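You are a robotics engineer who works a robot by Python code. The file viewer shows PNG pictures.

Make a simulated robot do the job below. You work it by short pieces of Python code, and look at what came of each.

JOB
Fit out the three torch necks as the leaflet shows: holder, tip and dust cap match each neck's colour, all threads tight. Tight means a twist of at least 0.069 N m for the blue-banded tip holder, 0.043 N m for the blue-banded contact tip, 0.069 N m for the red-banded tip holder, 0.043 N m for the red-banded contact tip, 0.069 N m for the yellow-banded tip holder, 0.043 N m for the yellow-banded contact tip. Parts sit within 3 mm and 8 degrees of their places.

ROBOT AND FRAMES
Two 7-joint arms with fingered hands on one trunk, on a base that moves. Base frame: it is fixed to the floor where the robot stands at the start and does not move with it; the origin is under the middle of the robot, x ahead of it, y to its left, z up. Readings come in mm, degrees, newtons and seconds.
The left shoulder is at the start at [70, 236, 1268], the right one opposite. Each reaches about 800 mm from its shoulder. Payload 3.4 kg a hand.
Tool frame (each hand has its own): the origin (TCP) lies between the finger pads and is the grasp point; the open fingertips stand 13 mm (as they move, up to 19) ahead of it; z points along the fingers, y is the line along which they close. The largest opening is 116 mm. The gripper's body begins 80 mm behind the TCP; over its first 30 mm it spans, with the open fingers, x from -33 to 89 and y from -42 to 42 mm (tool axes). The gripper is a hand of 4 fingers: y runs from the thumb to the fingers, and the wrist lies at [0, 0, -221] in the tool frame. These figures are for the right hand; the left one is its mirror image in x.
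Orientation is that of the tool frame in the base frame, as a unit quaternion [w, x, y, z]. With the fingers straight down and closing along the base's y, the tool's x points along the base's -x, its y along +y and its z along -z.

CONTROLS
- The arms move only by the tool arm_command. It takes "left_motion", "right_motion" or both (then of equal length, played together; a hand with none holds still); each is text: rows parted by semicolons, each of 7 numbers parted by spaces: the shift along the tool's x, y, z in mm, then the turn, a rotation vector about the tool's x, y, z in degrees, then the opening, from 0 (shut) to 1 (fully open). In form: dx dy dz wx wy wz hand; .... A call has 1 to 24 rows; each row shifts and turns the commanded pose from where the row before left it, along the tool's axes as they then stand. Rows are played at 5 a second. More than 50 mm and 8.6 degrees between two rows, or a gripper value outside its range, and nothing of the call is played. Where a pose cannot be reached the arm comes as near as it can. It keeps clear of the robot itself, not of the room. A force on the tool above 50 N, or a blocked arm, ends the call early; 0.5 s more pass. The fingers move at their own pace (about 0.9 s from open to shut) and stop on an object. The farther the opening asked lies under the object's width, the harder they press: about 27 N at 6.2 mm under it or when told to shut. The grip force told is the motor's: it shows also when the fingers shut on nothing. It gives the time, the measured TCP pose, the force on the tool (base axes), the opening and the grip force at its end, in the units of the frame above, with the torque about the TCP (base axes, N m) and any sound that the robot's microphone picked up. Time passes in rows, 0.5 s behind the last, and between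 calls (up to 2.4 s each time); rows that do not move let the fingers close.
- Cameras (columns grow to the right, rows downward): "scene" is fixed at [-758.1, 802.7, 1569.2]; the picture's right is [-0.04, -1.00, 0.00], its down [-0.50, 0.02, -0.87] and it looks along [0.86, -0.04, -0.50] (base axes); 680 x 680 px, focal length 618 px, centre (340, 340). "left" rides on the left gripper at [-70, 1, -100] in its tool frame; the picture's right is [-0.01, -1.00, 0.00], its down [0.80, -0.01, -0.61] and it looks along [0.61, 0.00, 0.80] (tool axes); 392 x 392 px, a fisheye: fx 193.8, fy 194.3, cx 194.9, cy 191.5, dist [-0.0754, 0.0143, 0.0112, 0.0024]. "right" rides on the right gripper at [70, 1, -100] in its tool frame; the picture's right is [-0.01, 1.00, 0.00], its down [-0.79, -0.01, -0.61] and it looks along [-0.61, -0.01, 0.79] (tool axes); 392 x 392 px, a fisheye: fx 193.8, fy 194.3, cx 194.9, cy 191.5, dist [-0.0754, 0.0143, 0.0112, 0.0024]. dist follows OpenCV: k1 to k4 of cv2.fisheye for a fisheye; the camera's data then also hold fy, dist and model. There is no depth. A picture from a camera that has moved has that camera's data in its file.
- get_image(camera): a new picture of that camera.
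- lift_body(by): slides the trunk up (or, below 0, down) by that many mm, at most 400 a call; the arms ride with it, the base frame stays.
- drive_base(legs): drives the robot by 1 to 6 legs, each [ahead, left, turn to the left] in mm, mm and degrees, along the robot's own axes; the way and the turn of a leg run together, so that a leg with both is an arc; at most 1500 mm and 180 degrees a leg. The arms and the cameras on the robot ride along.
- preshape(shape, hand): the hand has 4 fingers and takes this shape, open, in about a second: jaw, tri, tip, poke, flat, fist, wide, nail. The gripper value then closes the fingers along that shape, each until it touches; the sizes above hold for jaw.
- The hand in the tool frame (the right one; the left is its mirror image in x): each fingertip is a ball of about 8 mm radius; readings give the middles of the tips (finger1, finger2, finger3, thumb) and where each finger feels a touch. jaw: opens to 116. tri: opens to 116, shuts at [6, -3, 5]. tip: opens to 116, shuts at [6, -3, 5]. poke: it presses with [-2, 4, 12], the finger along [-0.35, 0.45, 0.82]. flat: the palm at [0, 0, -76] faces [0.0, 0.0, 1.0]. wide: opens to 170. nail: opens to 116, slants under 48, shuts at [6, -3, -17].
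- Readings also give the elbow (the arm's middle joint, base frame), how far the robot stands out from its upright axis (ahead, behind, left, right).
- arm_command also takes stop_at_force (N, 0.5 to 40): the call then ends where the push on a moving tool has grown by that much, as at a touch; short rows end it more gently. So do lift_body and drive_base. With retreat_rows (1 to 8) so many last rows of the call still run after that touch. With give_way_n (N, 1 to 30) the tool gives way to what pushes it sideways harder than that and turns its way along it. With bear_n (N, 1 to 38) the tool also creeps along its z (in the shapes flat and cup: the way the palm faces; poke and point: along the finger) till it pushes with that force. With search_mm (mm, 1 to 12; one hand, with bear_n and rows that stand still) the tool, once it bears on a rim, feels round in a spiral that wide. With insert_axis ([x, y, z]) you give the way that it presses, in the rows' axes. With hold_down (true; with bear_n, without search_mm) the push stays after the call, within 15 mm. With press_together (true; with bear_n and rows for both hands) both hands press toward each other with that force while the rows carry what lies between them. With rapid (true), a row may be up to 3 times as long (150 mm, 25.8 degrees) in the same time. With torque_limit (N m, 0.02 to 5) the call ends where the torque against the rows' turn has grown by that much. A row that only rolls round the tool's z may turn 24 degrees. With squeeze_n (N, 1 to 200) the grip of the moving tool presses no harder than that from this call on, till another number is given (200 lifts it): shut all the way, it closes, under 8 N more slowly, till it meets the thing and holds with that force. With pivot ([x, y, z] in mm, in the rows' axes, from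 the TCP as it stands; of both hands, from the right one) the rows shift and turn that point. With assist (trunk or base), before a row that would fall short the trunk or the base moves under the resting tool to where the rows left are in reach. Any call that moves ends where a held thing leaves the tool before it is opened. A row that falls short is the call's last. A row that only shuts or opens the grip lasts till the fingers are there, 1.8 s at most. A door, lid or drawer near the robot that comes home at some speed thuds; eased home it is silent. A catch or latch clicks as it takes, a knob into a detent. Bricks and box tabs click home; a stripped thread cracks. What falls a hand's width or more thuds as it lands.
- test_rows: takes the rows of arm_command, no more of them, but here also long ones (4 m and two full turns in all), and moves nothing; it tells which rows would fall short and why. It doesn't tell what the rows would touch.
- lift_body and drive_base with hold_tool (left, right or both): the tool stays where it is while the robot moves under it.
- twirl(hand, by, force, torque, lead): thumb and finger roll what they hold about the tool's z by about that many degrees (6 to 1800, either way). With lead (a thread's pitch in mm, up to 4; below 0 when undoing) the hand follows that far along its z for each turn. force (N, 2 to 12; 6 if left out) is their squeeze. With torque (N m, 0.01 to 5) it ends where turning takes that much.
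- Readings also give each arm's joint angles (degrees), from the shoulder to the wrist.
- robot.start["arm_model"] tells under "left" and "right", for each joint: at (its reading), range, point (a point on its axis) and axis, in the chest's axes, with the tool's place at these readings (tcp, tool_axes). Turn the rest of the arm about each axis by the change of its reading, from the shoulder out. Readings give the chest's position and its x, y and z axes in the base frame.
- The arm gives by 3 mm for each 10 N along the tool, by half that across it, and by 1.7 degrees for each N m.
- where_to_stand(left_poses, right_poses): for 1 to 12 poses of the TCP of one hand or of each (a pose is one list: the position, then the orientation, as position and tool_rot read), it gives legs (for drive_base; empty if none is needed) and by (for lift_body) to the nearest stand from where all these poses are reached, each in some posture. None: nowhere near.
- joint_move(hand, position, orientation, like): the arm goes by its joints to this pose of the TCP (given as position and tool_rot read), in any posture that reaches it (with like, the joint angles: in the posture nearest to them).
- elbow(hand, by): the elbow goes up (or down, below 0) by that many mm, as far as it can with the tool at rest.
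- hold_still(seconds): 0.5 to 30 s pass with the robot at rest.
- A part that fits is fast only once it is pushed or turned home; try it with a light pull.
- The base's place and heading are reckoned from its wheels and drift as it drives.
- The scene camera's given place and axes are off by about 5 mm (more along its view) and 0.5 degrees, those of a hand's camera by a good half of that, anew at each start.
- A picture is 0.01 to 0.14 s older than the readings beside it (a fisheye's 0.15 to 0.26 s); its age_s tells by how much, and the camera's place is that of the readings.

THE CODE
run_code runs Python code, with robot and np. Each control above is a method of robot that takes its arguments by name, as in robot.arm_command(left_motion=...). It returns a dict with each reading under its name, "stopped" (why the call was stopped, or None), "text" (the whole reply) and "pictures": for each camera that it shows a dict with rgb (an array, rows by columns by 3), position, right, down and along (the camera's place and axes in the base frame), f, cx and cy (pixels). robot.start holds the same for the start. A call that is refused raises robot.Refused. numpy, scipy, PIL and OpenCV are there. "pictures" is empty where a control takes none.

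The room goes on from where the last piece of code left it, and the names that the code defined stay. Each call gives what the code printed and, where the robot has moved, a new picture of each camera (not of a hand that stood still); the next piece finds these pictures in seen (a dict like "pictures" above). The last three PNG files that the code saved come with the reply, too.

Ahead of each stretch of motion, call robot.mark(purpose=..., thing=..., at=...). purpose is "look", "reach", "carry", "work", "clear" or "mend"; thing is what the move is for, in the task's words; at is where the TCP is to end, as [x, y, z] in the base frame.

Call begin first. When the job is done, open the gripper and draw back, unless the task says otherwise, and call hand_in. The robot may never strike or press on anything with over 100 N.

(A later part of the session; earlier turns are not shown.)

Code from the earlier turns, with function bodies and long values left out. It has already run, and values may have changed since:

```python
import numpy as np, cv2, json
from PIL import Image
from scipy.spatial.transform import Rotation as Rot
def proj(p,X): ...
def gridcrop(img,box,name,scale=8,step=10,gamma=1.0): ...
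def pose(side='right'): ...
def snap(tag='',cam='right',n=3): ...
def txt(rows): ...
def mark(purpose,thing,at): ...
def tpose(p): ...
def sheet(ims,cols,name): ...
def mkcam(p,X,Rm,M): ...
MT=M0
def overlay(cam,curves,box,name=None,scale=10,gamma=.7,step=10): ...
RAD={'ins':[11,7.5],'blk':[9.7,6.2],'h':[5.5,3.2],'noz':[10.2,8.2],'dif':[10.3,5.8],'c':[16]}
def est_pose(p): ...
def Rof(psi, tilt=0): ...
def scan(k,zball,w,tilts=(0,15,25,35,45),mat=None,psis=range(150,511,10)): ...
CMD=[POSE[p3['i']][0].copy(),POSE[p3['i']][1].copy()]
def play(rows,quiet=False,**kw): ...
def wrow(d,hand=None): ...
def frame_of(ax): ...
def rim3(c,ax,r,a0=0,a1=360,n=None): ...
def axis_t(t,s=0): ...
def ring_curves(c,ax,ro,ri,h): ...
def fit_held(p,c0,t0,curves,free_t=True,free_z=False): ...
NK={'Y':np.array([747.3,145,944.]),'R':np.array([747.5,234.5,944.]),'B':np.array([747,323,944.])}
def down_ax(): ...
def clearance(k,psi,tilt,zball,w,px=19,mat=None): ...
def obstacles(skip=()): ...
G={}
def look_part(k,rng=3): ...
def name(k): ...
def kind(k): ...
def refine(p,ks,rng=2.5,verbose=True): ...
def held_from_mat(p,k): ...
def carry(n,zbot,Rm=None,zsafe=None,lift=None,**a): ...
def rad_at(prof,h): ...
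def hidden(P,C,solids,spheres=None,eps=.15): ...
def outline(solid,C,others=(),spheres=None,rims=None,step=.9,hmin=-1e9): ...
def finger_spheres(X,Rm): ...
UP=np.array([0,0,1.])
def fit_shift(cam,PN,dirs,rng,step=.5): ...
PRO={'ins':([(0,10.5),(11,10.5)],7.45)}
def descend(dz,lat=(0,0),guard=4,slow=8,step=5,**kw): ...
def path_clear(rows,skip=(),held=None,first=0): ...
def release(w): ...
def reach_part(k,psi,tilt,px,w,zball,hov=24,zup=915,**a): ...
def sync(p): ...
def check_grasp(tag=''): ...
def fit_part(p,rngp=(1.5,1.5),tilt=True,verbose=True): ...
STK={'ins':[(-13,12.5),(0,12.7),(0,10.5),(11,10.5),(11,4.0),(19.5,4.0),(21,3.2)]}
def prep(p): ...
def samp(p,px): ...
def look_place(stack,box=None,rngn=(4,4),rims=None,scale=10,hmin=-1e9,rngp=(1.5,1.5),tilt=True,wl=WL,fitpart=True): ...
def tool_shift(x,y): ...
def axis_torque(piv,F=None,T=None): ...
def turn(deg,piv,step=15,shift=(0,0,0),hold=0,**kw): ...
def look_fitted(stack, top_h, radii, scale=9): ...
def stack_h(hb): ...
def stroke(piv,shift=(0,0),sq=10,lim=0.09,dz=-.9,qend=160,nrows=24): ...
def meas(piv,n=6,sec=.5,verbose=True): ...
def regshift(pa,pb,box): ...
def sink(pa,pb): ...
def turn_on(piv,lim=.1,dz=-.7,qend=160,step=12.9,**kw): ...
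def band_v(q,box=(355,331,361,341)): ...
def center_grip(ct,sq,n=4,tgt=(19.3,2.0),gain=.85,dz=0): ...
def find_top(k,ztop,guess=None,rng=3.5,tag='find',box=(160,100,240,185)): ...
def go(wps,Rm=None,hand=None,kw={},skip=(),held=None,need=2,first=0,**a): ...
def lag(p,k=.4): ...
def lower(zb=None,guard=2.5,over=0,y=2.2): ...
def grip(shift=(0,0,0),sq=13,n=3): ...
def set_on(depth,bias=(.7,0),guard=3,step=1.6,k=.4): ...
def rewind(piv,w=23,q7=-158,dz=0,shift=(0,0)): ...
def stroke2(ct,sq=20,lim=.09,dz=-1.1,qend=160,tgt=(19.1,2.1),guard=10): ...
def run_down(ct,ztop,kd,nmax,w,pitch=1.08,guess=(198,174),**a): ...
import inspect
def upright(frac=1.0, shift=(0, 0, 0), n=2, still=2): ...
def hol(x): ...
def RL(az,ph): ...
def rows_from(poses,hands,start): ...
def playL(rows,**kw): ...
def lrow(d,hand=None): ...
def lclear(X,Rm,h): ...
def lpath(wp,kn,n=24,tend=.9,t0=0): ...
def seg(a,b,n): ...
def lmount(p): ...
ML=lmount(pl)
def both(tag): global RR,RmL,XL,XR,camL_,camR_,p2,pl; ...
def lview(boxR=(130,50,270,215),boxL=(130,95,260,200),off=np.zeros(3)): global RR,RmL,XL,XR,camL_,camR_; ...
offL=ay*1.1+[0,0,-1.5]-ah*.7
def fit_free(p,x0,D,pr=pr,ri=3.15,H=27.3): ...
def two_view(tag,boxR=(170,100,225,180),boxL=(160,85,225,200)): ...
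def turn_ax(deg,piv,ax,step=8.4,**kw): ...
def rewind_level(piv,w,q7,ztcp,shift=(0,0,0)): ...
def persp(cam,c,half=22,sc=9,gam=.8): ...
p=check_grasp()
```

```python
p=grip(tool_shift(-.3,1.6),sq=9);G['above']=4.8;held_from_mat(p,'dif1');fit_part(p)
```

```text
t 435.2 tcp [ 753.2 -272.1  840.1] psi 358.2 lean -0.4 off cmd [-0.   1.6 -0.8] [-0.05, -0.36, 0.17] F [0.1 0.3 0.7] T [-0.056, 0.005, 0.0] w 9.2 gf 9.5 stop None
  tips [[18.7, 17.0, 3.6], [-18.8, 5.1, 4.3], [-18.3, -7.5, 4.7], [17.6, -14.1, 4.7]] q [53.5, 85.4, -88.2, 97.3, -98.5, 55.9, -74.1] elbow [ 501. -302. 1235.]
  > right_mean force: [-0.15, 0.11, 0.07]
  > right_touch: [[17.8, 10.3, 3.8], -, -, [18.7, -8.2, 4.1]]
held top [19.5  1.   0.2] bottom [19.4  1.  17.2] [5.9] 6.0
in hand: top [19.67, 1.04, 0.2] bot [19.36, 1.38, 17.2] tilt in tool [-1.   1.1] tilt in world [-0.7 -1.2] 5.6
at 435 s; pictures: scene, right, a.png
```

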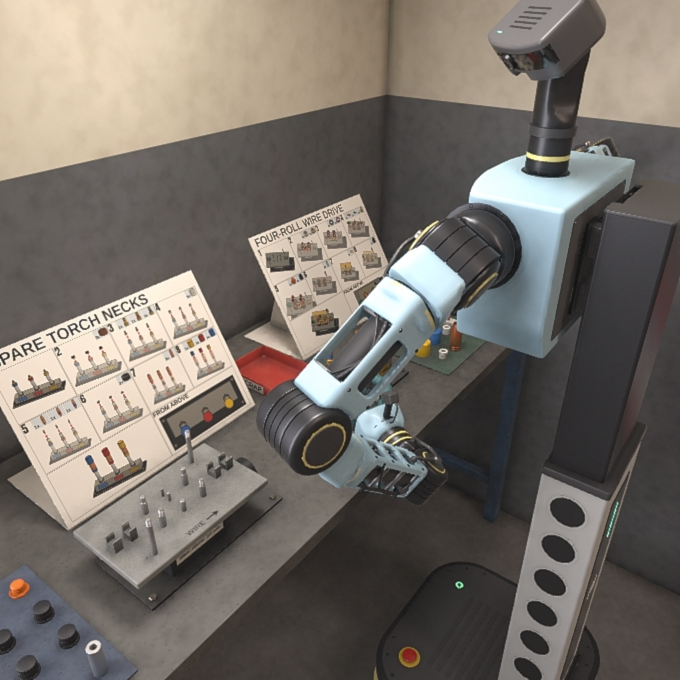

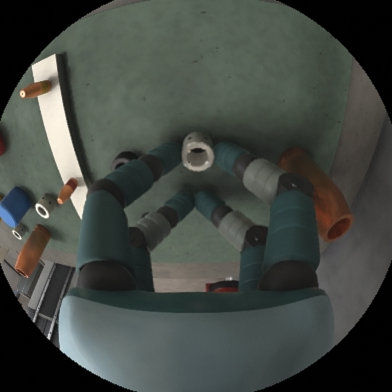

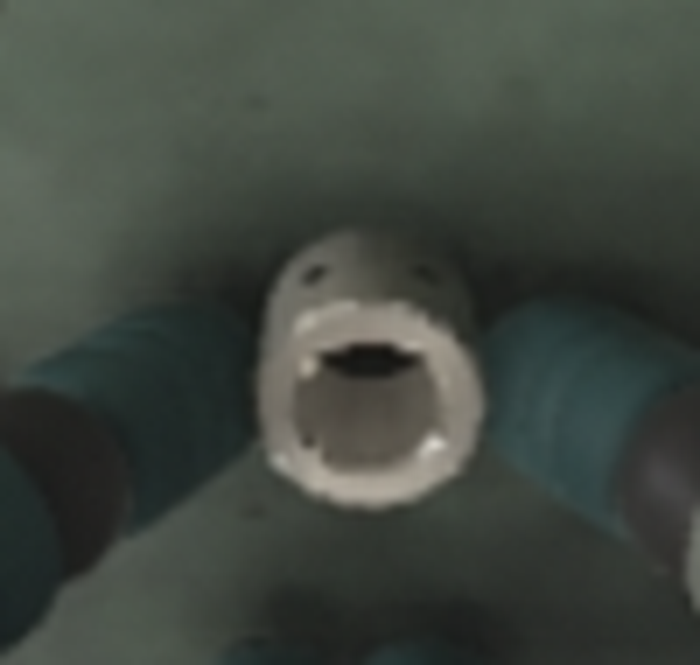

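```python
plB=snap('necks with holders','left',8);prep(plB)
XL,RmL=tpose(plB);CL0=(XL+offL,RmL,ML)
def lcam(q,n=None):
    c=mkcam(q,*CL0);c['wl']=[.6,1.2,1.2]
    if n: c['position']=c['position']-LOFF[n]
    return c
def side_dirs(n,cam):
    d=NK[n]-cam['position'];d[2]=0;d/=np.linalg.norm(d);return d,np.array([-d[1],d[0],0])   # along the sight, and to its left
STK['h']=[(-12,12.8),(0,13.),(0,10.4),(11,10.4),(11,8.1),(21,8.1),(21,5.6),(30,5.6),(30,5.25),(39.3,5.25)]
LOFF={};ims=[]
for n in 'BRY':
    c=lcam(plB);al,lf=side_dirs(n,c);Q=outline((NK[n],UP,STK['h'],0),c['position'],step=.7)
    d2,s2=fit_shift(c,Q,[lf,UP],(4,4));LOFF[n]=d2;print(n,d2,d2@lf,s2,np.linalg.norm(NK[n]-c['position']))
def lshow(q,n,curves=(),zc=975,half=38,sc=7,gam=.7):
    cam=lcam(q,n);c=np.array([*NK[n][:2],zc]);im=persp(cam,c,half,sc,gam)
    d=c-cam['position'];D=np.linalg.norm(d);d/=D;e1=np.cross(d,UP);e1/=np.linalg.norm(e1);e2=np.cross(d,e1)
    for k,P in enumerate(curves):
        V=P-cam['position'];V=V/(V@d)[:,None]*D
        for x,y in zip((V@e1+half)*sc,(V@e2+half)*sc): cv2.circle(im,(int(round(x)),int(round(y))),1,[(255,0,0),(0,255,255),(0,255,0)][k%3],-1)
    return im
ims=[lshow(plB,n,[],963,34,7) for n in 'BRY']+[lshow(plB,n,[outline((NK[n],UP,STK['h'],0),lcam(plB,n)['position'],step=1.5)[0]],963,34,7) for n in 'BRY']
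sheet(ims,3,'a.png')
```

```text
B [-0.2 -0.5 -0.8] -0.5260644912719727 4.336148118046854 187.10485827641028
R [ 0.6  0.6 -0.3] 0.857551383972168 4.420391641106292 234.69121037609622
Y [ 2.   1.3 -2.2] 2.4047777175903318 4.962042461419189 302.151849038615
at 435 s; pictures: a.png
```

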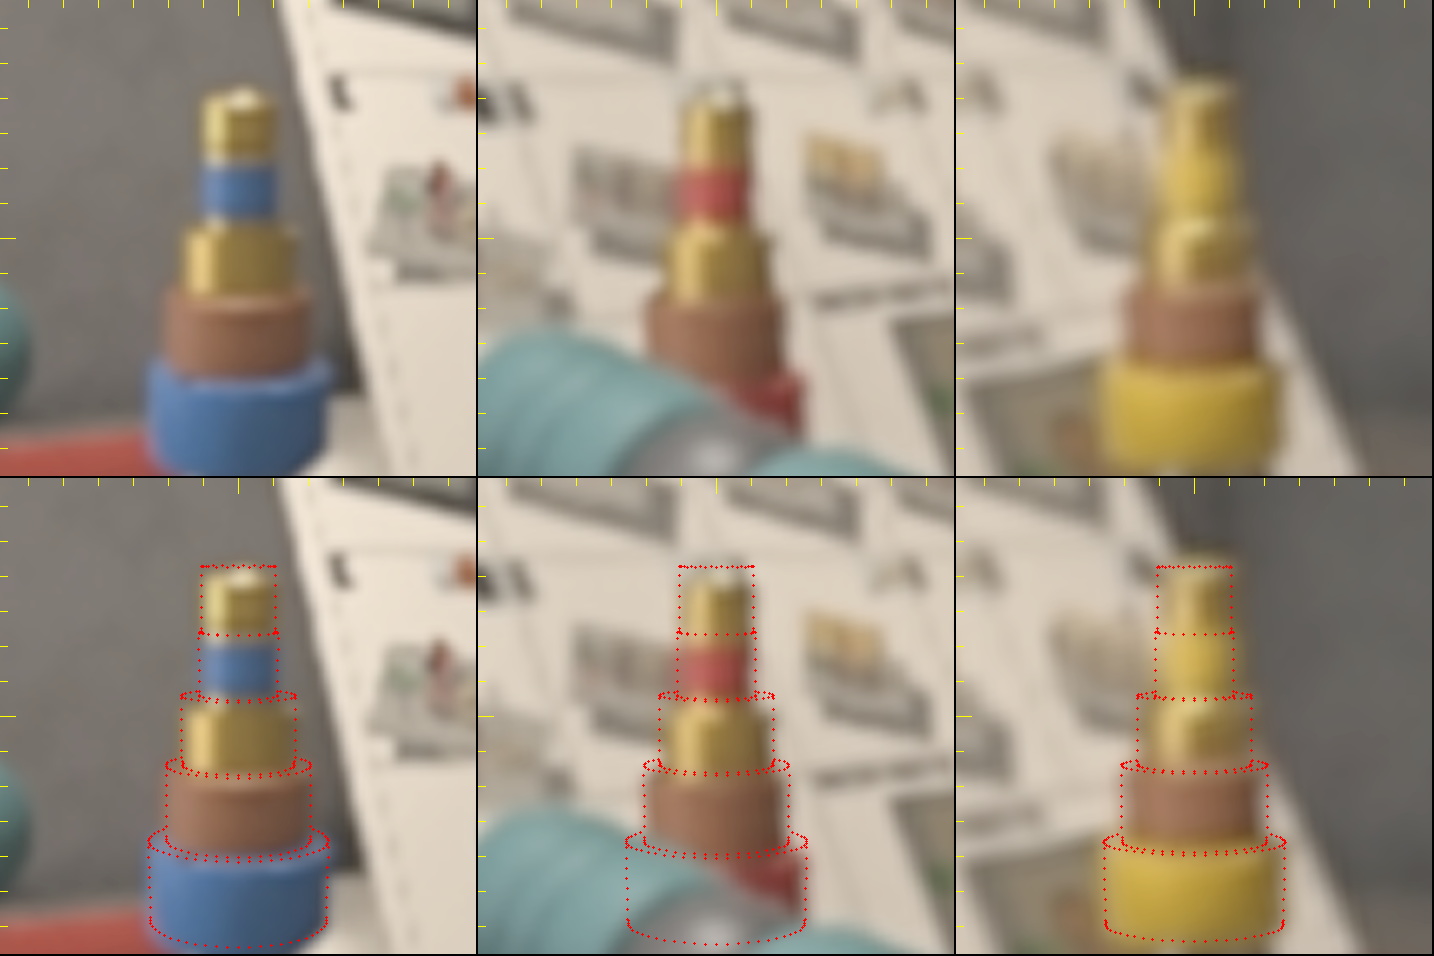

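```python
STK['h']=[(-12,12.8),(0,13.),(0,10.4),(11,10.4),(11,8.1),(20.5,8.1),(20.5,5.55),(29.5,5.55),(29.5,5.2),(38.7,5.2)]
for n,z in zip('BRY',(-.9,-.9,-1.)):
    LOFF[n][2]=z;c=lcam(plB,n);al,lf=side_dirs(n,c);Q=outline((NK[n],UP,STK['h'],0),c['position'],rims=[],step=.5,hmin=12) if False else outline((NK[n],UP,STK['h'],0),c['position'],rims=[9],step=.5,hmin=12)
    d2,s2=fit_shift(c,Q,[lf],(1.5,));LOFF[n]=LOFF[n]+d2;print(n,d2@lf,s2)
def place_look(stack,rims=None,hmin=-1e9,rngp=(1.5,1.5),tilt=True,wl=[.3,1.4,1.4],hp=9,half=30,zc=None,rimsP=[0],refit=True,rngn=(3.5,3.5),rngl=(3.5,3),wlL=[1,1.2,1.2]):
    k,n=G['k'],G['n'];p=snap('hover %s %s'%(k,n),n=4);q=snap('side %s %s'%(k,n),'left',6);prep(p);prep(q)
    if refit: fit_part(p,rngp,tilt)
    X,Rm=est_pose(p);cam=mkcam(p,X,Rm,MT);C=cam['position'];cam['wl']=wl;sp=finger_spheres(X,Rm);pr_,ri=PRO[kind(k)]
    ex_=Rm[:,0]-UP*Rm[2,0];ex_/=np.linalg.norm(ex_);ey_=np.cross(-UP,ex_)
    part=(X+Rm@G['bot'],-Rm@G['dn'],pr_,ri);PN=outline(part,C,(),sp);nk=(NK[n].copy(),UP,stack,0)
    for it in range(2):
        QN=outline(nk,C,[part],sp,rims,hmin=hmin);d2,s2=fit_shift(cam,QN,[ex_,ey_],rngn if it==0 else(.5,.5));nk=(nk[0]+d2,)+nk[1:]
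    eR=nk[0]-part[0]
    cl=lcam(q,n);cl['wl']=wlL;al,lf=side_dirs(n,cl);sh=(NK[n]-nk[0])*[1,1,0];pL=(part[0]+sh,part[1],pr_,0);spL=sp+np.r_[sh,0]
    P,N=outline(pL,cl['position'],[(NK[n],UP,stack,0)],spL,rimsP,step=.5);m=(P-pL[0])@pL[1]<hp
    d3,s3=fit_shift(cl,(P[m],N[m]),[lf,UP],rngl);eL=(NK[n]-pL[0]-d3)@lf
    A=np.array([ex_[:2]/.9,ey_[:2]/.35,lf[:2]/.45]);vx=(X+Rm@G['bot']-C);slope=-(vx@ex_)/abs(vx[2])
    ex_corr=eR@ex_-d3[2]*slope*.6
    e=np.linalg.lstsq(A,np.array([ex_corr/.9,eR@ey_/.35,eL/.45]),rcond=None)[0]
    G.update(err=np.r_[e,0],p=p,q=q,nk=nk[0],zb=part[0][2]+d3[2])
    print('right: neck vs map',(nk[0]-NK[n])[:2],'%.1f'%s2,'err x %.2f (corr %.2f) y %.2f'%(eR@ex_,ex_corr,eR@ey_),'| left: err %.2f (right says %.2f) dz %.2f score %.1f'%(eL,eR@lf,d3[2],s3),'| bottom z %.1f'%G['zb'],'| joint err',e.round(2),'tool',(e@ex_[:2]).round(2),(e@ey_[:2]).round(2))
    a=proj(cam,np.vstack([PN[0],QN[0]]));lo=a.min(0).astype(int)-8;hi=a.max(0).astype(int)+8;box=(lo[0],lo[1],hi[0],hi[1]);scale=int(min(10,720/(hi[1]-lo[1])))
    zc=zc or part[0][2];sc=int(360/half/2)+0
    side=np.vstack([lshow(q,n,[],zc,half,6),lshow(q,n,[P[m]+d3,outline((NK[n],UP,stack,0),cl['position'],step=1.5,hmin=5)[0]],zc,half,6)])
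    sheet([overlay(cam,[],box,None,scale,.7),overlay(cam,[PN[0],QN[0]+d2],box,None,scale,.7),side],3,'a.png');return p
def sheet(ims,nc,name_):
    ims=[np.array(i)[...,:3] for i in ims];rows=[ims[i:i+nc] for i in range(0,len(ims),nc)];W=max(sum(i.shape[1]+2 for i in r) for r in rows);H=sum(max(i.shape[0] for i in r)+2 for r in rows)
    o=np.zeros((H,W,3),np.uint8);y=0
    for r in rows:
        x=0
        for i in r: o[y:y+i.shape[0],x:x+i.shape[1]]=i;x+=i.shape[1]+2
        y+=max(i.shape[0] for i in r)+2
    Image.fromarray(o).save(name_)
carry('B',989.5,Rm=Rof(385),lift=925,zsafe=1008)
p=place_look(STK['h'],rims=[2,4,5,6])
```

```text
B -0.140625 4.526060917427558
R -0.028124999999999994 4.87205078718062
Y -0.6031249999999999 5.139178366365559
rows 19 clear 2.3 ('B', 18)
t 440.2 tcp [ 728.7  319.8 1006.9] psi 24.8 lean -0.0 off cmd [-2.5  0.6  0.2] [-0.14, -0.09, -0.2] F [-0.3  1.1  0. ] T [0.012, 0.049, -0.04] w 9.5 gf 8.8 stop None
  tips [[19.4, 16.7, 4.5], [-18.9, 3.8, 2.4], [-19.3, -7.8, 4.3], [17.6, -12.7, 3.5]] q [77.1, -4.6, -86.4, 92.1, -103.0, 95.0, -19.5] elbow [ 727.   17. 1209.]
  > right_mean force: [0.01, -0.12, -0.07]
  > right_touch: [[18.3, 11.5, 3.5], -, -, [18.7, -6.8, 4.6]]
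in hand: top [20.14, 1.91, 0.2] bot [19.62, 1.97, 17.2] tilt in tool [-1.7  0.2] tilt in world [-1.3 -1.1] 5.4
right: neck vs map [ 0.2 -0.8] 5.9 err x 1.71 (corr 1.78) y 2.98 | left: err 0.12 (right says -0.77) dz -0.26 score 4.0 | bottom z 989.7 | joint err [ 3.5 -1.6] tool 2.5 2.88
at 440 s; pictures: scene, right, a.png
```

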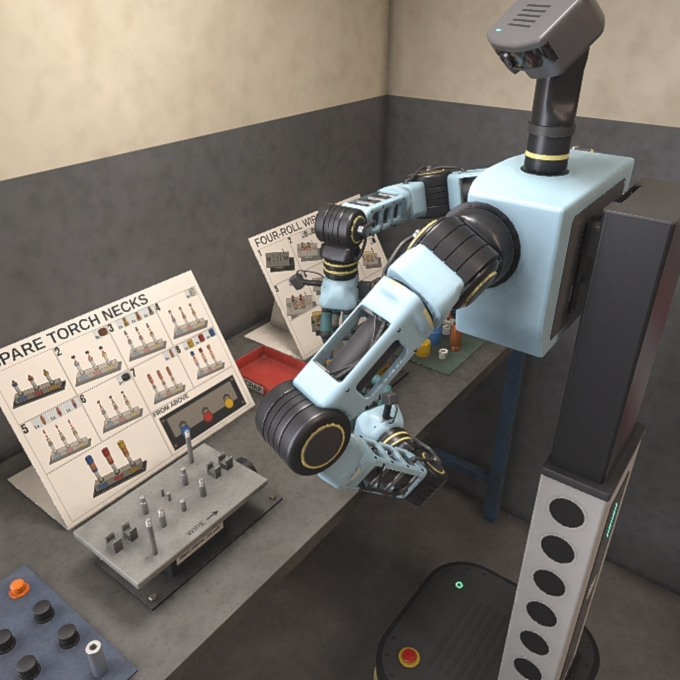

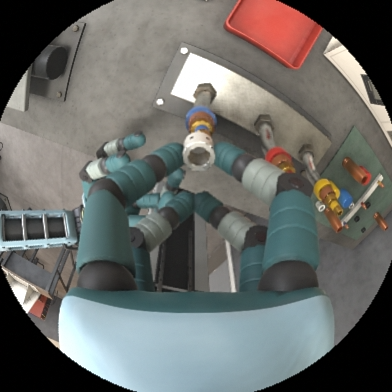

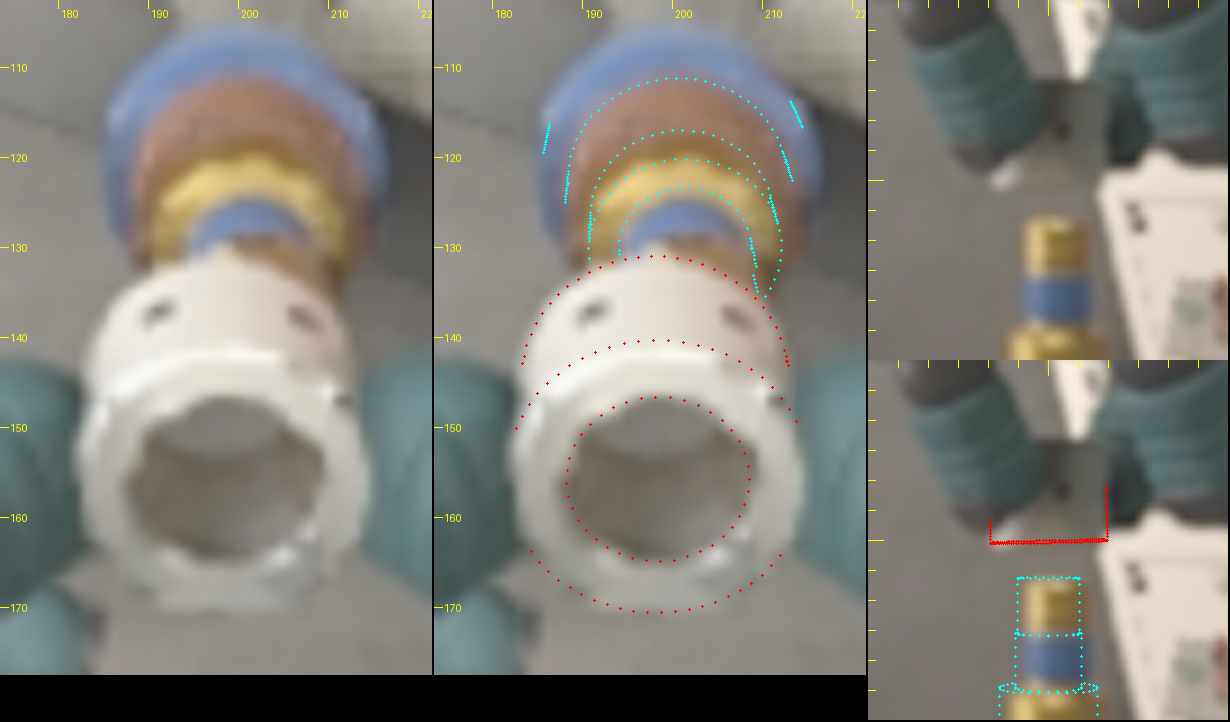

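```python
src=inspect.getsource(place_look)
src=src.replace("k,n=G['k'],G['n'];p=snap('hover %s %s'%(k,n),n=4);q=snap('side %s %s'%(k,n),'left',6);prep(p);prep(q)",
"k,n=G['k'],G['n'];p=snap('hover %s %s'%(k,n),n=4);q=snap('side %s %s'%(k,n),'left',6);prep(p);prep(q);lrefit(q,n,stack)")
def lrefit(q,n,stack,hmin=-12,rng=(2.5,1.5)):
    c=lcam(q,n);al,lf=side_dirs(n,c);Q=outline((NK[n],UP,stack,0),c['position'],step=.6,hmin=0 if n=='R' else hmin)
    d2,s2=fit_shift(c,Q,[lf,UP],rng);LOFF[n]=LOFF[n]+d2;c=lcam(q,n)
    Q=outline((NK[n],UP,stack,0),c['position'],rims=[0],step=.5,hmin=12);d3,s3=fit_shift(c,Q,[lf],(1,));LOFF[n]=LOFF[n]+d3
    print('left refit',(d2@lf).round(2),d2[2].round(2),(d3@lf).round(2))
exec(src);SRC_PL=src
p=place_look(STK['h'],rims=[2,4,5,6])
```

```text
left refit -1.21 -0.22 -0.3
in hand: top [20.14, 1.92, 0.2] bot [19.62, 1.96, 17.2] tilt in tool [-1.8  0.1] tilt in world [-1.4 -1. ] 5.4
right: neck vs map [ 0.2 -0.8] 6.0 err x 1.71 (corr 1.71) y 3.02 | left: err -1.37 (right says -0.77) dz 0.00 score 4.0 | bottom z 990.0 | joint err [ 2.4 -2.3] tool 1.2 3.09
at 440 s; pictures: a.png
```

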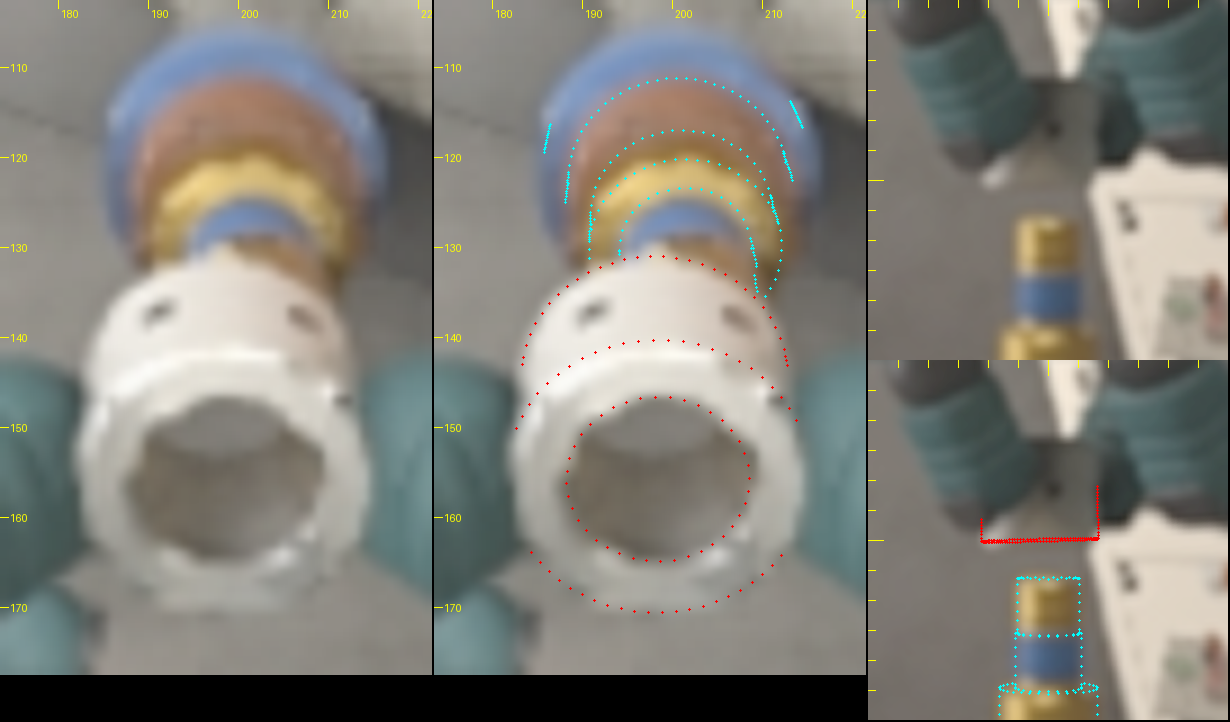

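```python
def nudge(dz,k=.4,still=2,gain=1.):
    e=G['err']*gain+lag(G['p'],k)*[1,1,0]
    return play([wrow(e*.6+[0,0,-dz*.4]),wrow(e*.4+[0,0,-dz*.6])]+[wrow([0,0,0])]*still,stop_at_force=3,quiet=True)
nudge(4);p=place_look(STK['h'],rims=[2,4,5,6])
```

```text
lag [-3.2  1.7  0.4]
left refit 0.36 0.07 -0.26
in hand: top [20.11, 1.86, 0.2] bot [19.66, 2.01, 17.2] tilt in tool [-1.5  0.5] tilt in world [-1.1 -1.3] 5.5
right: neck vs map [0.5 0.3] 5.9 err x 1.49 (corr 2.52) y -1.25 | left: err 5.26 (right says 1.95) dz -3.93 score 5.1 | bottom z 981.8 | joint err [3.6 3.4] tool 4.7 -1.55
at 441 s; pictures: scene, right, a.png
```

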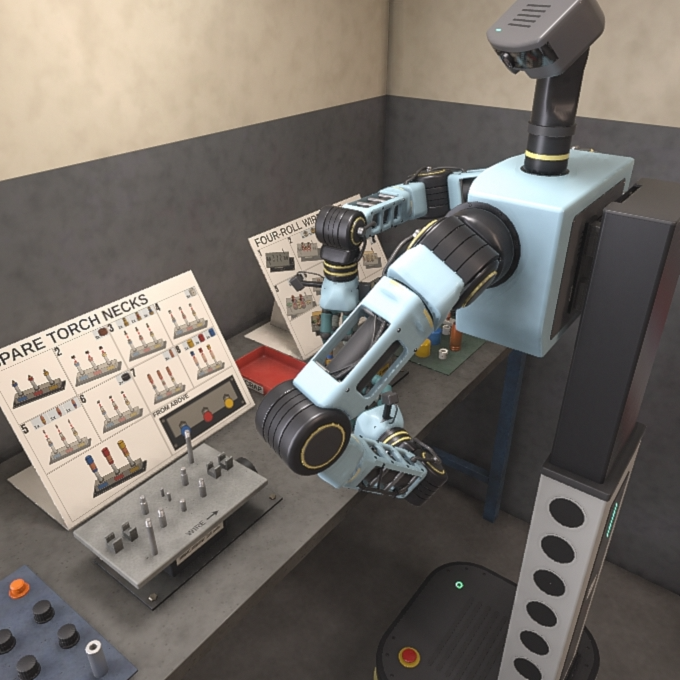

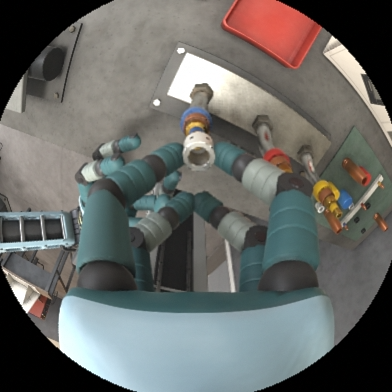

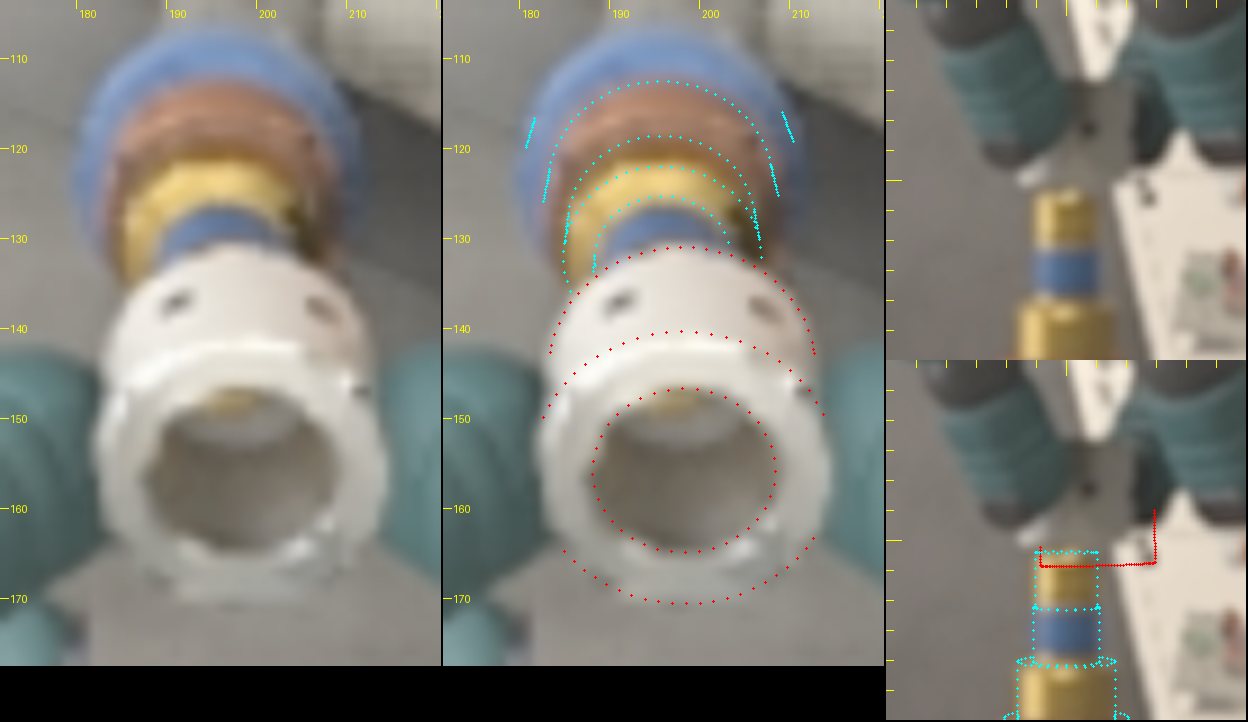

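```python
SRC_PL=SRC_PL.replace('rngl=(3.5,3)','rngl=(1.,.5)');exec(SRC_PL)
G['err']=tool_shift(1.35,-1.25)
e=G['err']*.9;mark('carry',name('dif1'),CMD[0]+e-[0,0,20])
r=play([wrow(e),wrow([0,0,-.6]),wrow([0,0,-1.2])]+[wrow([0,0,-1.6])]*3+[wrow([0,0,-2.3])]*7,stop_at_force=2.5)
X,Rm=pose();print('bottom',X+Rm@G['bot'])
def peek(n=None,zc=975,half=34,box=(165,100,235,185)):
    n=n or G['n'];p=snap('peek');q=snap('peek side','left',5);sheet([np.array(gridcrop(p['rgb'],box,None,7,10,.7)),lshow(q,n,[],zc,half,9)],2,'a.png');return p,q
peek();
```

```text
(cmd was [731.  320.2 980.3] )
t 444.6 tcp [731.8 319.2 981.5] psi 24.8 lean -0.0 off cmd [0. 0. 0.] [-0.14, -0.09, -0.2] F [-0.8 -0.1  0.7] T [0.019, -0.023, -0.02] w 9.9 gf 9.6 stop stopped in row 13 (right hand): the force on the tool changed by as much as was asked; the commanded pose now lies on the row's line, as far along as the tool got
  tips [[19.4, 16.7, 4.5], [-18.9, 3.8, 2.4], [-19.3, -7.8, 4.3], [17.6, -12.7, 3.5]] q [75.3, -4.2, -88.9, 90.8, -104.9, 92.4, -20.5] elbow [ 724.   13. 1199.]
  > right_touch: [[18.3, 10.6, 3.1], -, -, [19.2, -7.6, 4.5]]
  > stopped in row 13 (right hand): the force on the tool changed by as much as was asked; the commanded pose now lies on the row's line, as far along as the tool got
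bottom [750.5 325.6 964.3]
at 445 s; pictures: scene, right, a.png
```

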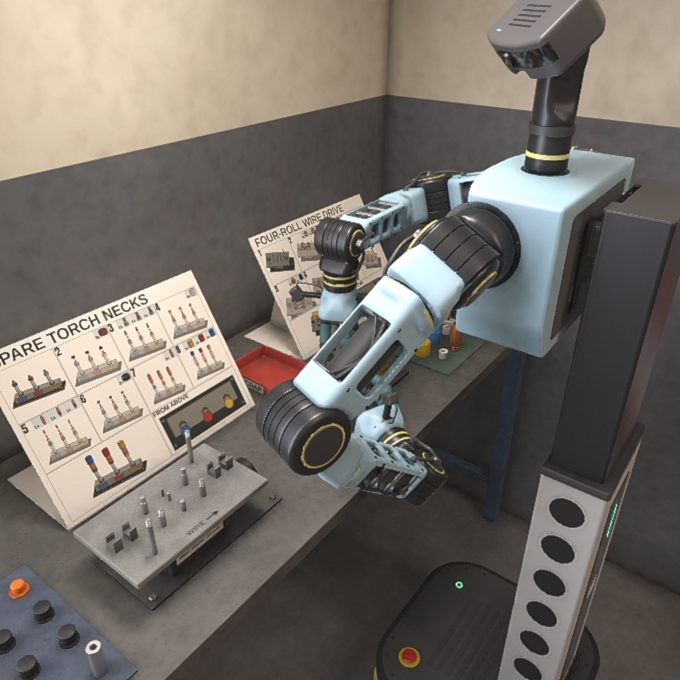

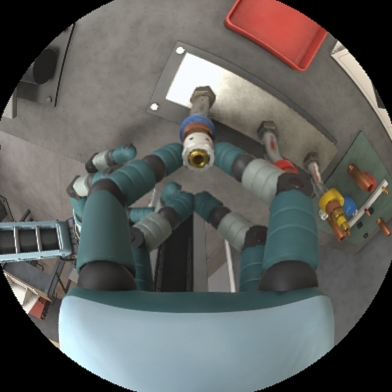

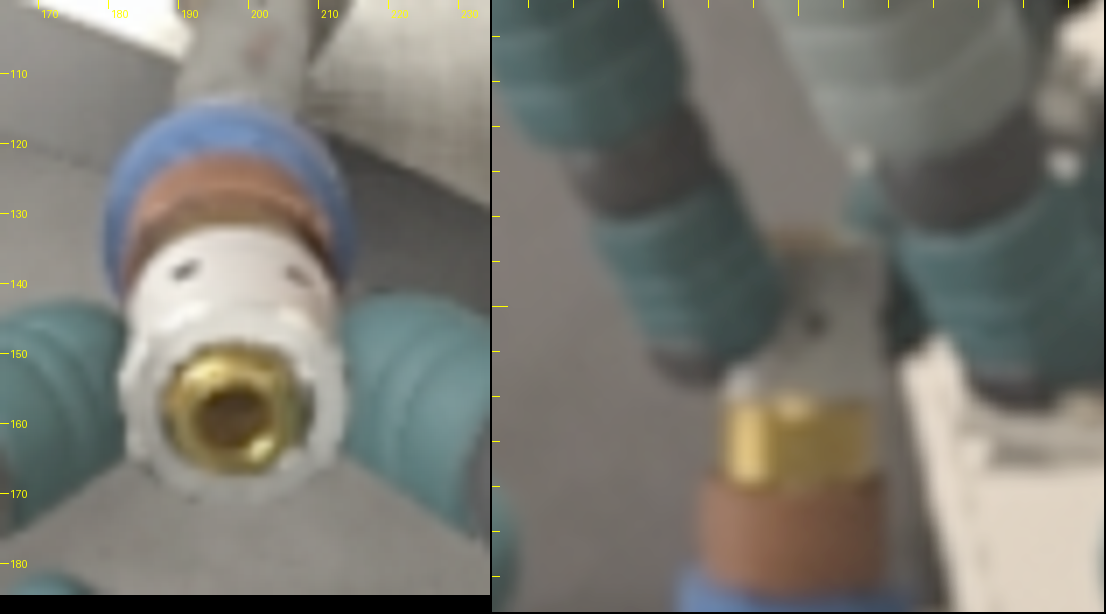

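```python
release(27)
print([(ps,t,np.round(clearance('dif2',ps,t,836.5,26)[0],1),clearance('dif2',ps,t,836.5,26)[1]) for ps in(336,340,344) for t in(20,25,30)])
p=reach_part('dif2',340,26,19,26,836.5,hov=26,zup=925,first=3)
```

```text
[(336, 20, np.float64(3.6), 'cB'), (336, 25, np.float64(4.3), 'cB'), (336, 30, np.float64(5.0), 'cB'), (340, 20, np.float64(5.4), 'cB'), (340, 25, np.float64(6.3), 'rack'), (340, 30, np.float64(5.9), 'rack'), (344, 20, np.float64(3.4), 'cB'), (344, 25, np.float64(4.6), 'cB'), (344, 30, np.float64(5.7), 'rack')]
rows 15 clear 11.7 ('cB', 14)
t 449.8 tcp [ 717.8 -117.4  878.4] psi 340.1 lean 25.9 off cmd [ 1.4 -1.1  3.1] [-0.04, -0.11, 0.08] F [-0.1  0.1 -0.2] T [0.019, -0.023, 0.0] w 25.3 gf 0.0 stop None
  tips [[18.8, 20.5, 5.0], [-19.4, 20.9, 5.1], [-18.4, -21.8, 5.5], [19.3, -20.8, 5.3]] q [53.0, 69.9, -80.1, 101.4, -87.3, 84.7, -41.4] elbow [ 559. -283. 1200.]
  > right_mean force: [-0.15, 0.17, -0.23]
dif2 seen [ 730.  -119.3  841.1] vs map [-0.5  2.1] radii [9.3 6.2] score 6.6 pinch [ 731.8 -122.   865.9]
at 450 s; pictures: scene, right, a.png
```

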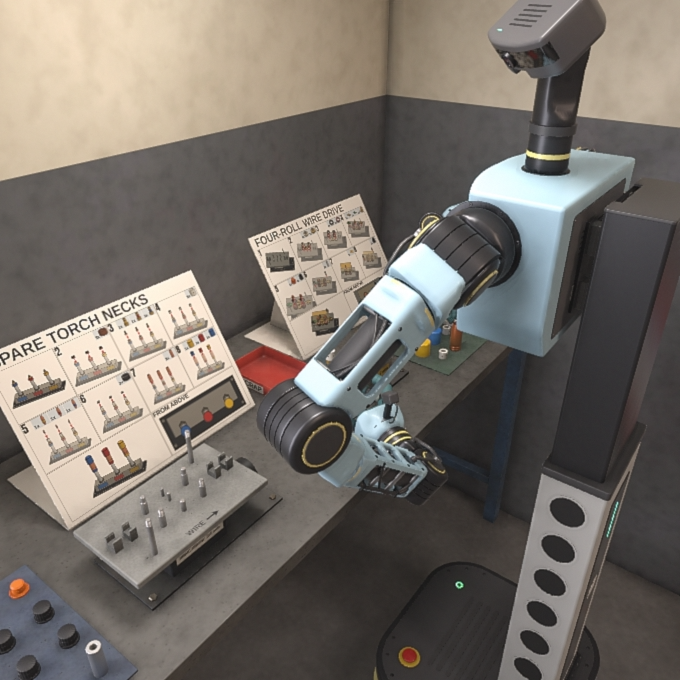

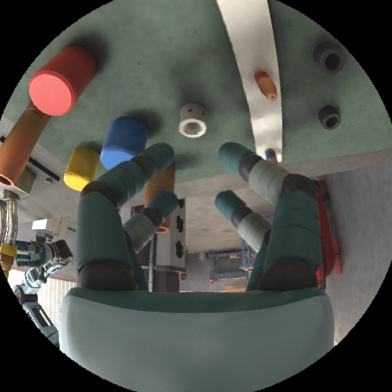

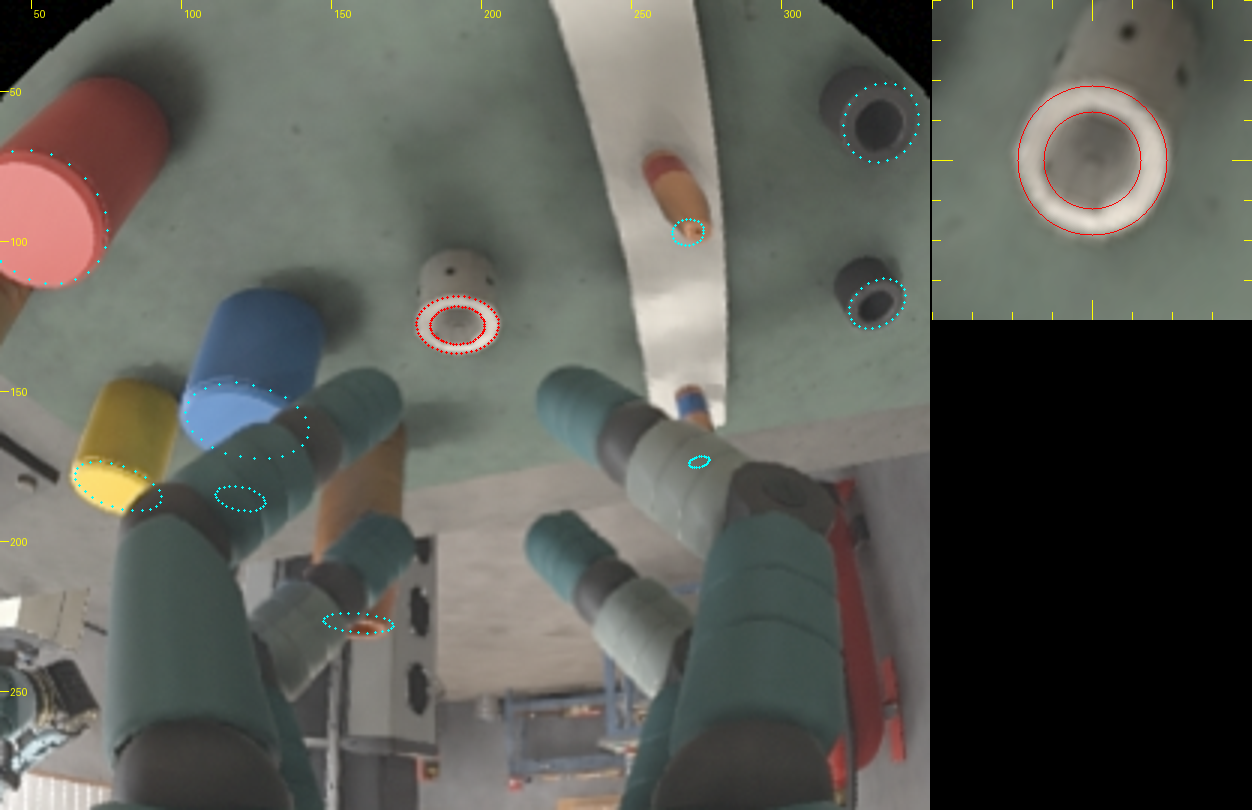

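```python
RAD['dif']=[9.4,5.95];PRO['dif']=([(0,9.5),(17,9.5)],5.9)
refine(p,['dif2','blk1','blk2'],rng=3);lower(836.3,y=1.6);p=check_grasp()
```

```text
dif2 [ 730.  -119.3  841.1] [-0.5  2.1  0. ] [9.34, 6.17] 6.6
blk1 [ 761.9 -223.1  834.3] [-0.3  0.8  0. ] [9.97, 6.16] 3.9
blk2 [ 705.1 -230.9  834.3] [-0.7  0.6  0. ] [9.96, 6.01] 5.0
resid {'dif2': [0.12, -0.05], 'blk1': [0.04, -0.02], 'blk2': [-0.1, 0.0]} pose shift [-0.  -1.  -0.5] mount [ 70.    0.5 -97.9]
lag [ 1.3 -1.6  2.8]
move [ -0.2   3.2 -27.9]
t 451.6 tcp [ 717.  -114.6  848.7] psi 340.1 lean 25.9 off cmd [-0.1 -0.5 -0.4] [-0.04, -0.11, 0.08] F [-0.  -0.4 -0.1] T [0.003, 0.028, -0.03] w 25.3 gf 0.0 stop None
  tips [[18.8, 20.5, 5.0], [-19.4, 20.9, 5.1], [-18.4, -21.8, 5.5], [19.3, -20.8, 5.3]] q [50.6, 66.7, -81.3, 97.5, -89.1, 81.6, -42.4] elbow [ 566. -275. 1184.]
  > right_mean force: [0.01, 0.1, 0.24]
part top [ 730.4 -121.2  841.2] [9.1 6. ] 7.2 pinch [ 731.5 -118.6  835.8] d [-1.1 -2.6  5.4] in tool [16.5  2.8  0.2]
at 452 s; pictures: scene, right, a.png
```

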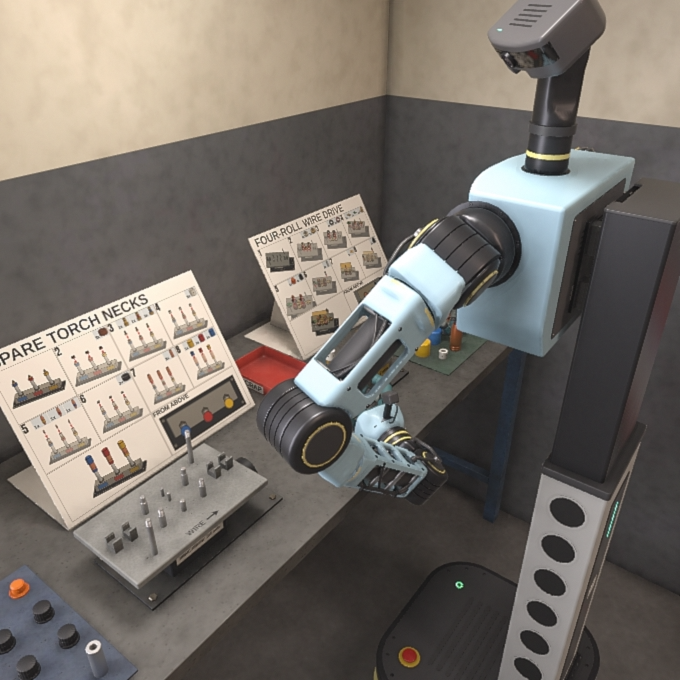

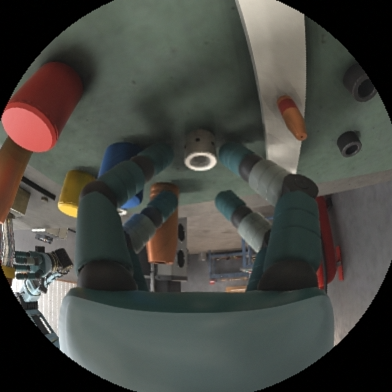

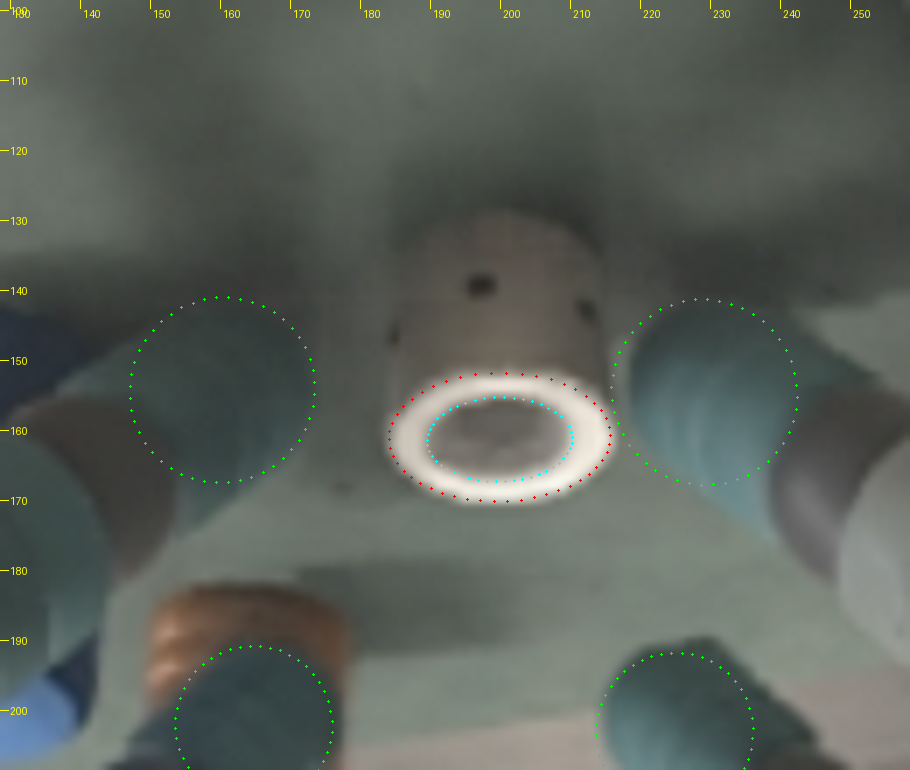

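```python
p=grip(tool_shift(0,1.0),sq=9);G['above']=5.2;held_from_mat(p,'dif2');fit_part(p)
```

```text
t 453.6 tcp [ 716.4 -114.6  849.2] psi 340.1 lean 25.9 off cmd [-0.3  0.4  0.1] [-0.04, -0.11, 0.08] F [ 0.3 -0.1  0. ] T [-0.01, -0.035, -0.01] w 9.0 gf 9.3 stop None
  tips [[18.5, 15.7, 4.1], [-18.4, 6.1, 2.9], [-18.2, -5.8, 3.6], [18.1, -13.8, 4.0]] q [50.6, 66.8, -81.3, 97.7, -89.1, 81.5, -42.3] elbow [ 565. -272. 1185.]
  > right_mean force: [0.03, -0.22, -0.04]
  > right_touch: [[17.7, 10.5, 4.2], -, -, [18.4, -6.6, 4.0]]
held top [16.8  1.8  0.3] bottom [24.3  1.8 15.6] [5.9] 6.0
in hand: top [16.7, 2.02, 0.27] bot [24.53, 1.86, 15.36] tilt in tool [26.4 -0.6] tilt in world [ 1.6 -0.1] 5.5
at 454 s; pictures: scene, right, a.png
```

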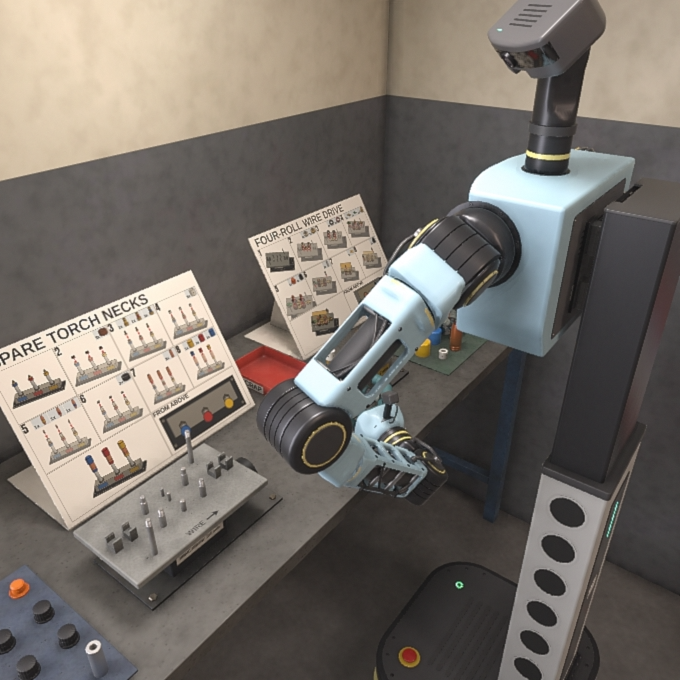

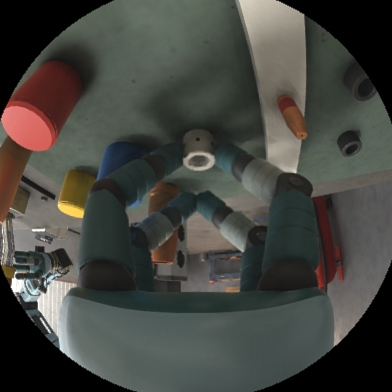

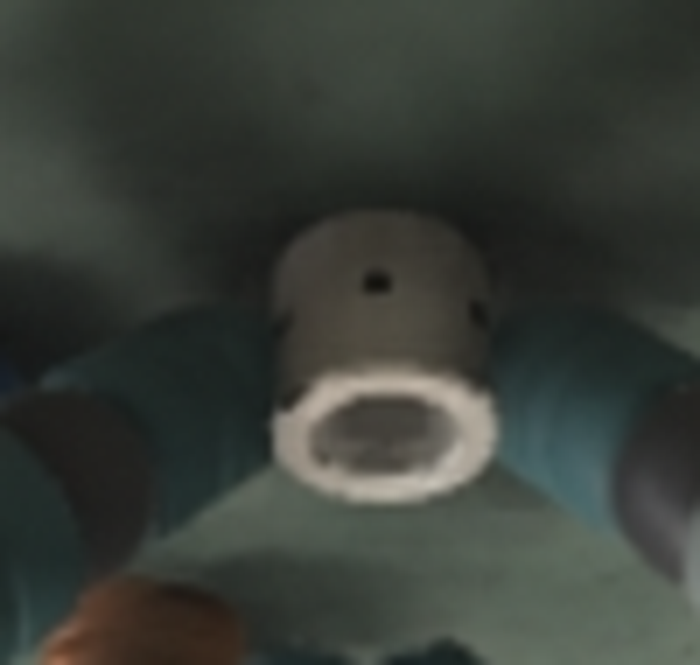

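```python
def reach_ok(n,zbot,Rm):
    Xh=np.array([*NK[n][:2],zbot])-Rm@G['bot'];X0=CMD[0]+[0,0,170];rvv=Rot.from_matrix(CMD[1].T@Rm).as_rotvec()
    poses=[(X0,CMD[1])]+[(X0+(Xh+[0,0,25]-X0)*a,CMD[1]@Rot.from_rotvec(rvv*a).as_matrix()) for a in(.25,.5,.75,1)]+[(Xh,Rm),(Xh-[0,0,25],Rm)]
    return robot.test_rows(right_motion=txt(rows_from(poses,[0]*7,CMD)))['text'].split('\n')[0][:200]
for ps in(272,290,340,362,400,430,450): print(ps,reach_ok('R',989,Rof(ps,26)))
```

```text
272 every row is in reach
290 every row is in reach
340 every row is in reach
362 every row is in reach
400 every row is in reach
430 every row is in reach
450 every row is in reach
at 454 s; pictures: scene
```

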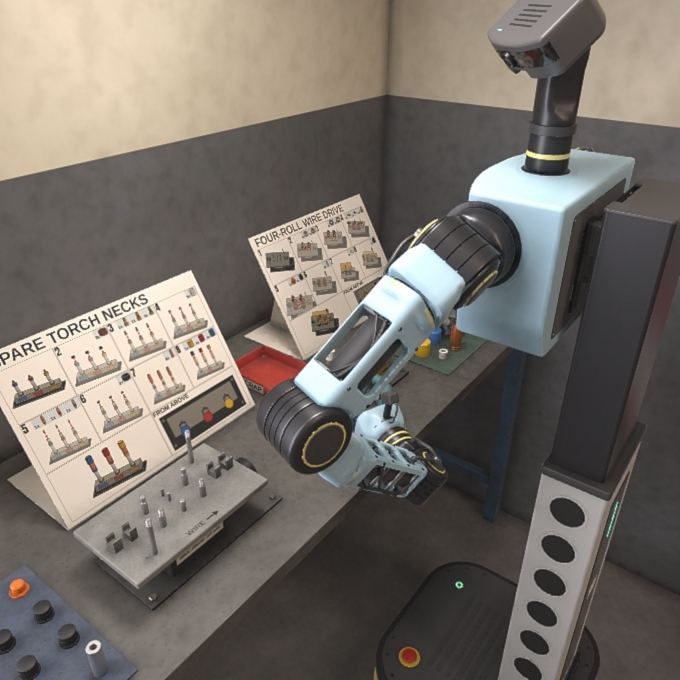

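```python
carry('R',989.,Rm=Rof(372,26.5),lift=930,zsafe=1006)
p=place_look(STK['h'],rims=[2,4,5,6,7],rngl=(2,1.5))
```

```text
rows 14 clear 1.8 ('R', 13)
t 457.8 tcp [ 731.5  236.2 1012.3] psi 12.2 lean 26.4 off cmd [-1.6  1.1 -1.4] [-0.41, -0.2, 0.22] F [-0.2  0.2  0. ] T [-0.008, -0.006, -0.02] w 8.9 gf 8.3 stop None
  tips [[18.5, 15.7, 4.1], [-18.4, 6.1, 2.9], [-18.2, -5.8, 3.6], [18.1, -13.8, 4.0]] q [81.4, 5.6, -90.2, 84.0, -74.4, 98.9, -22.5] elbow [ 735.  -34. 1227.]
  > right_mean force: [0.15, 0.0, -0.02]
  > right_touch: [[17.8, 11.1, 3.7], -, -, [19.1, -6.4, 4.4]]
left refit -1.08 0.06 -0.02
in hand: top [16.78, 2.06, 0.27] bot [24.95, 1.7, 15.17] tilt in tool [27.5 -1.2] tilt in world [2.1 1.3] 6.4
right: neck vs map [0.9 0. ] 5.0 err x 1.60 (corr 1.82) y 3.10 | left: err 0.18 (right says -0.43) dz -0.32 score 3.9 | bottom z 987.6 | joint err [ 2.8 -2.5] tool 2.18 3.06
at 458 s; pictures: scene, right, a.png
```

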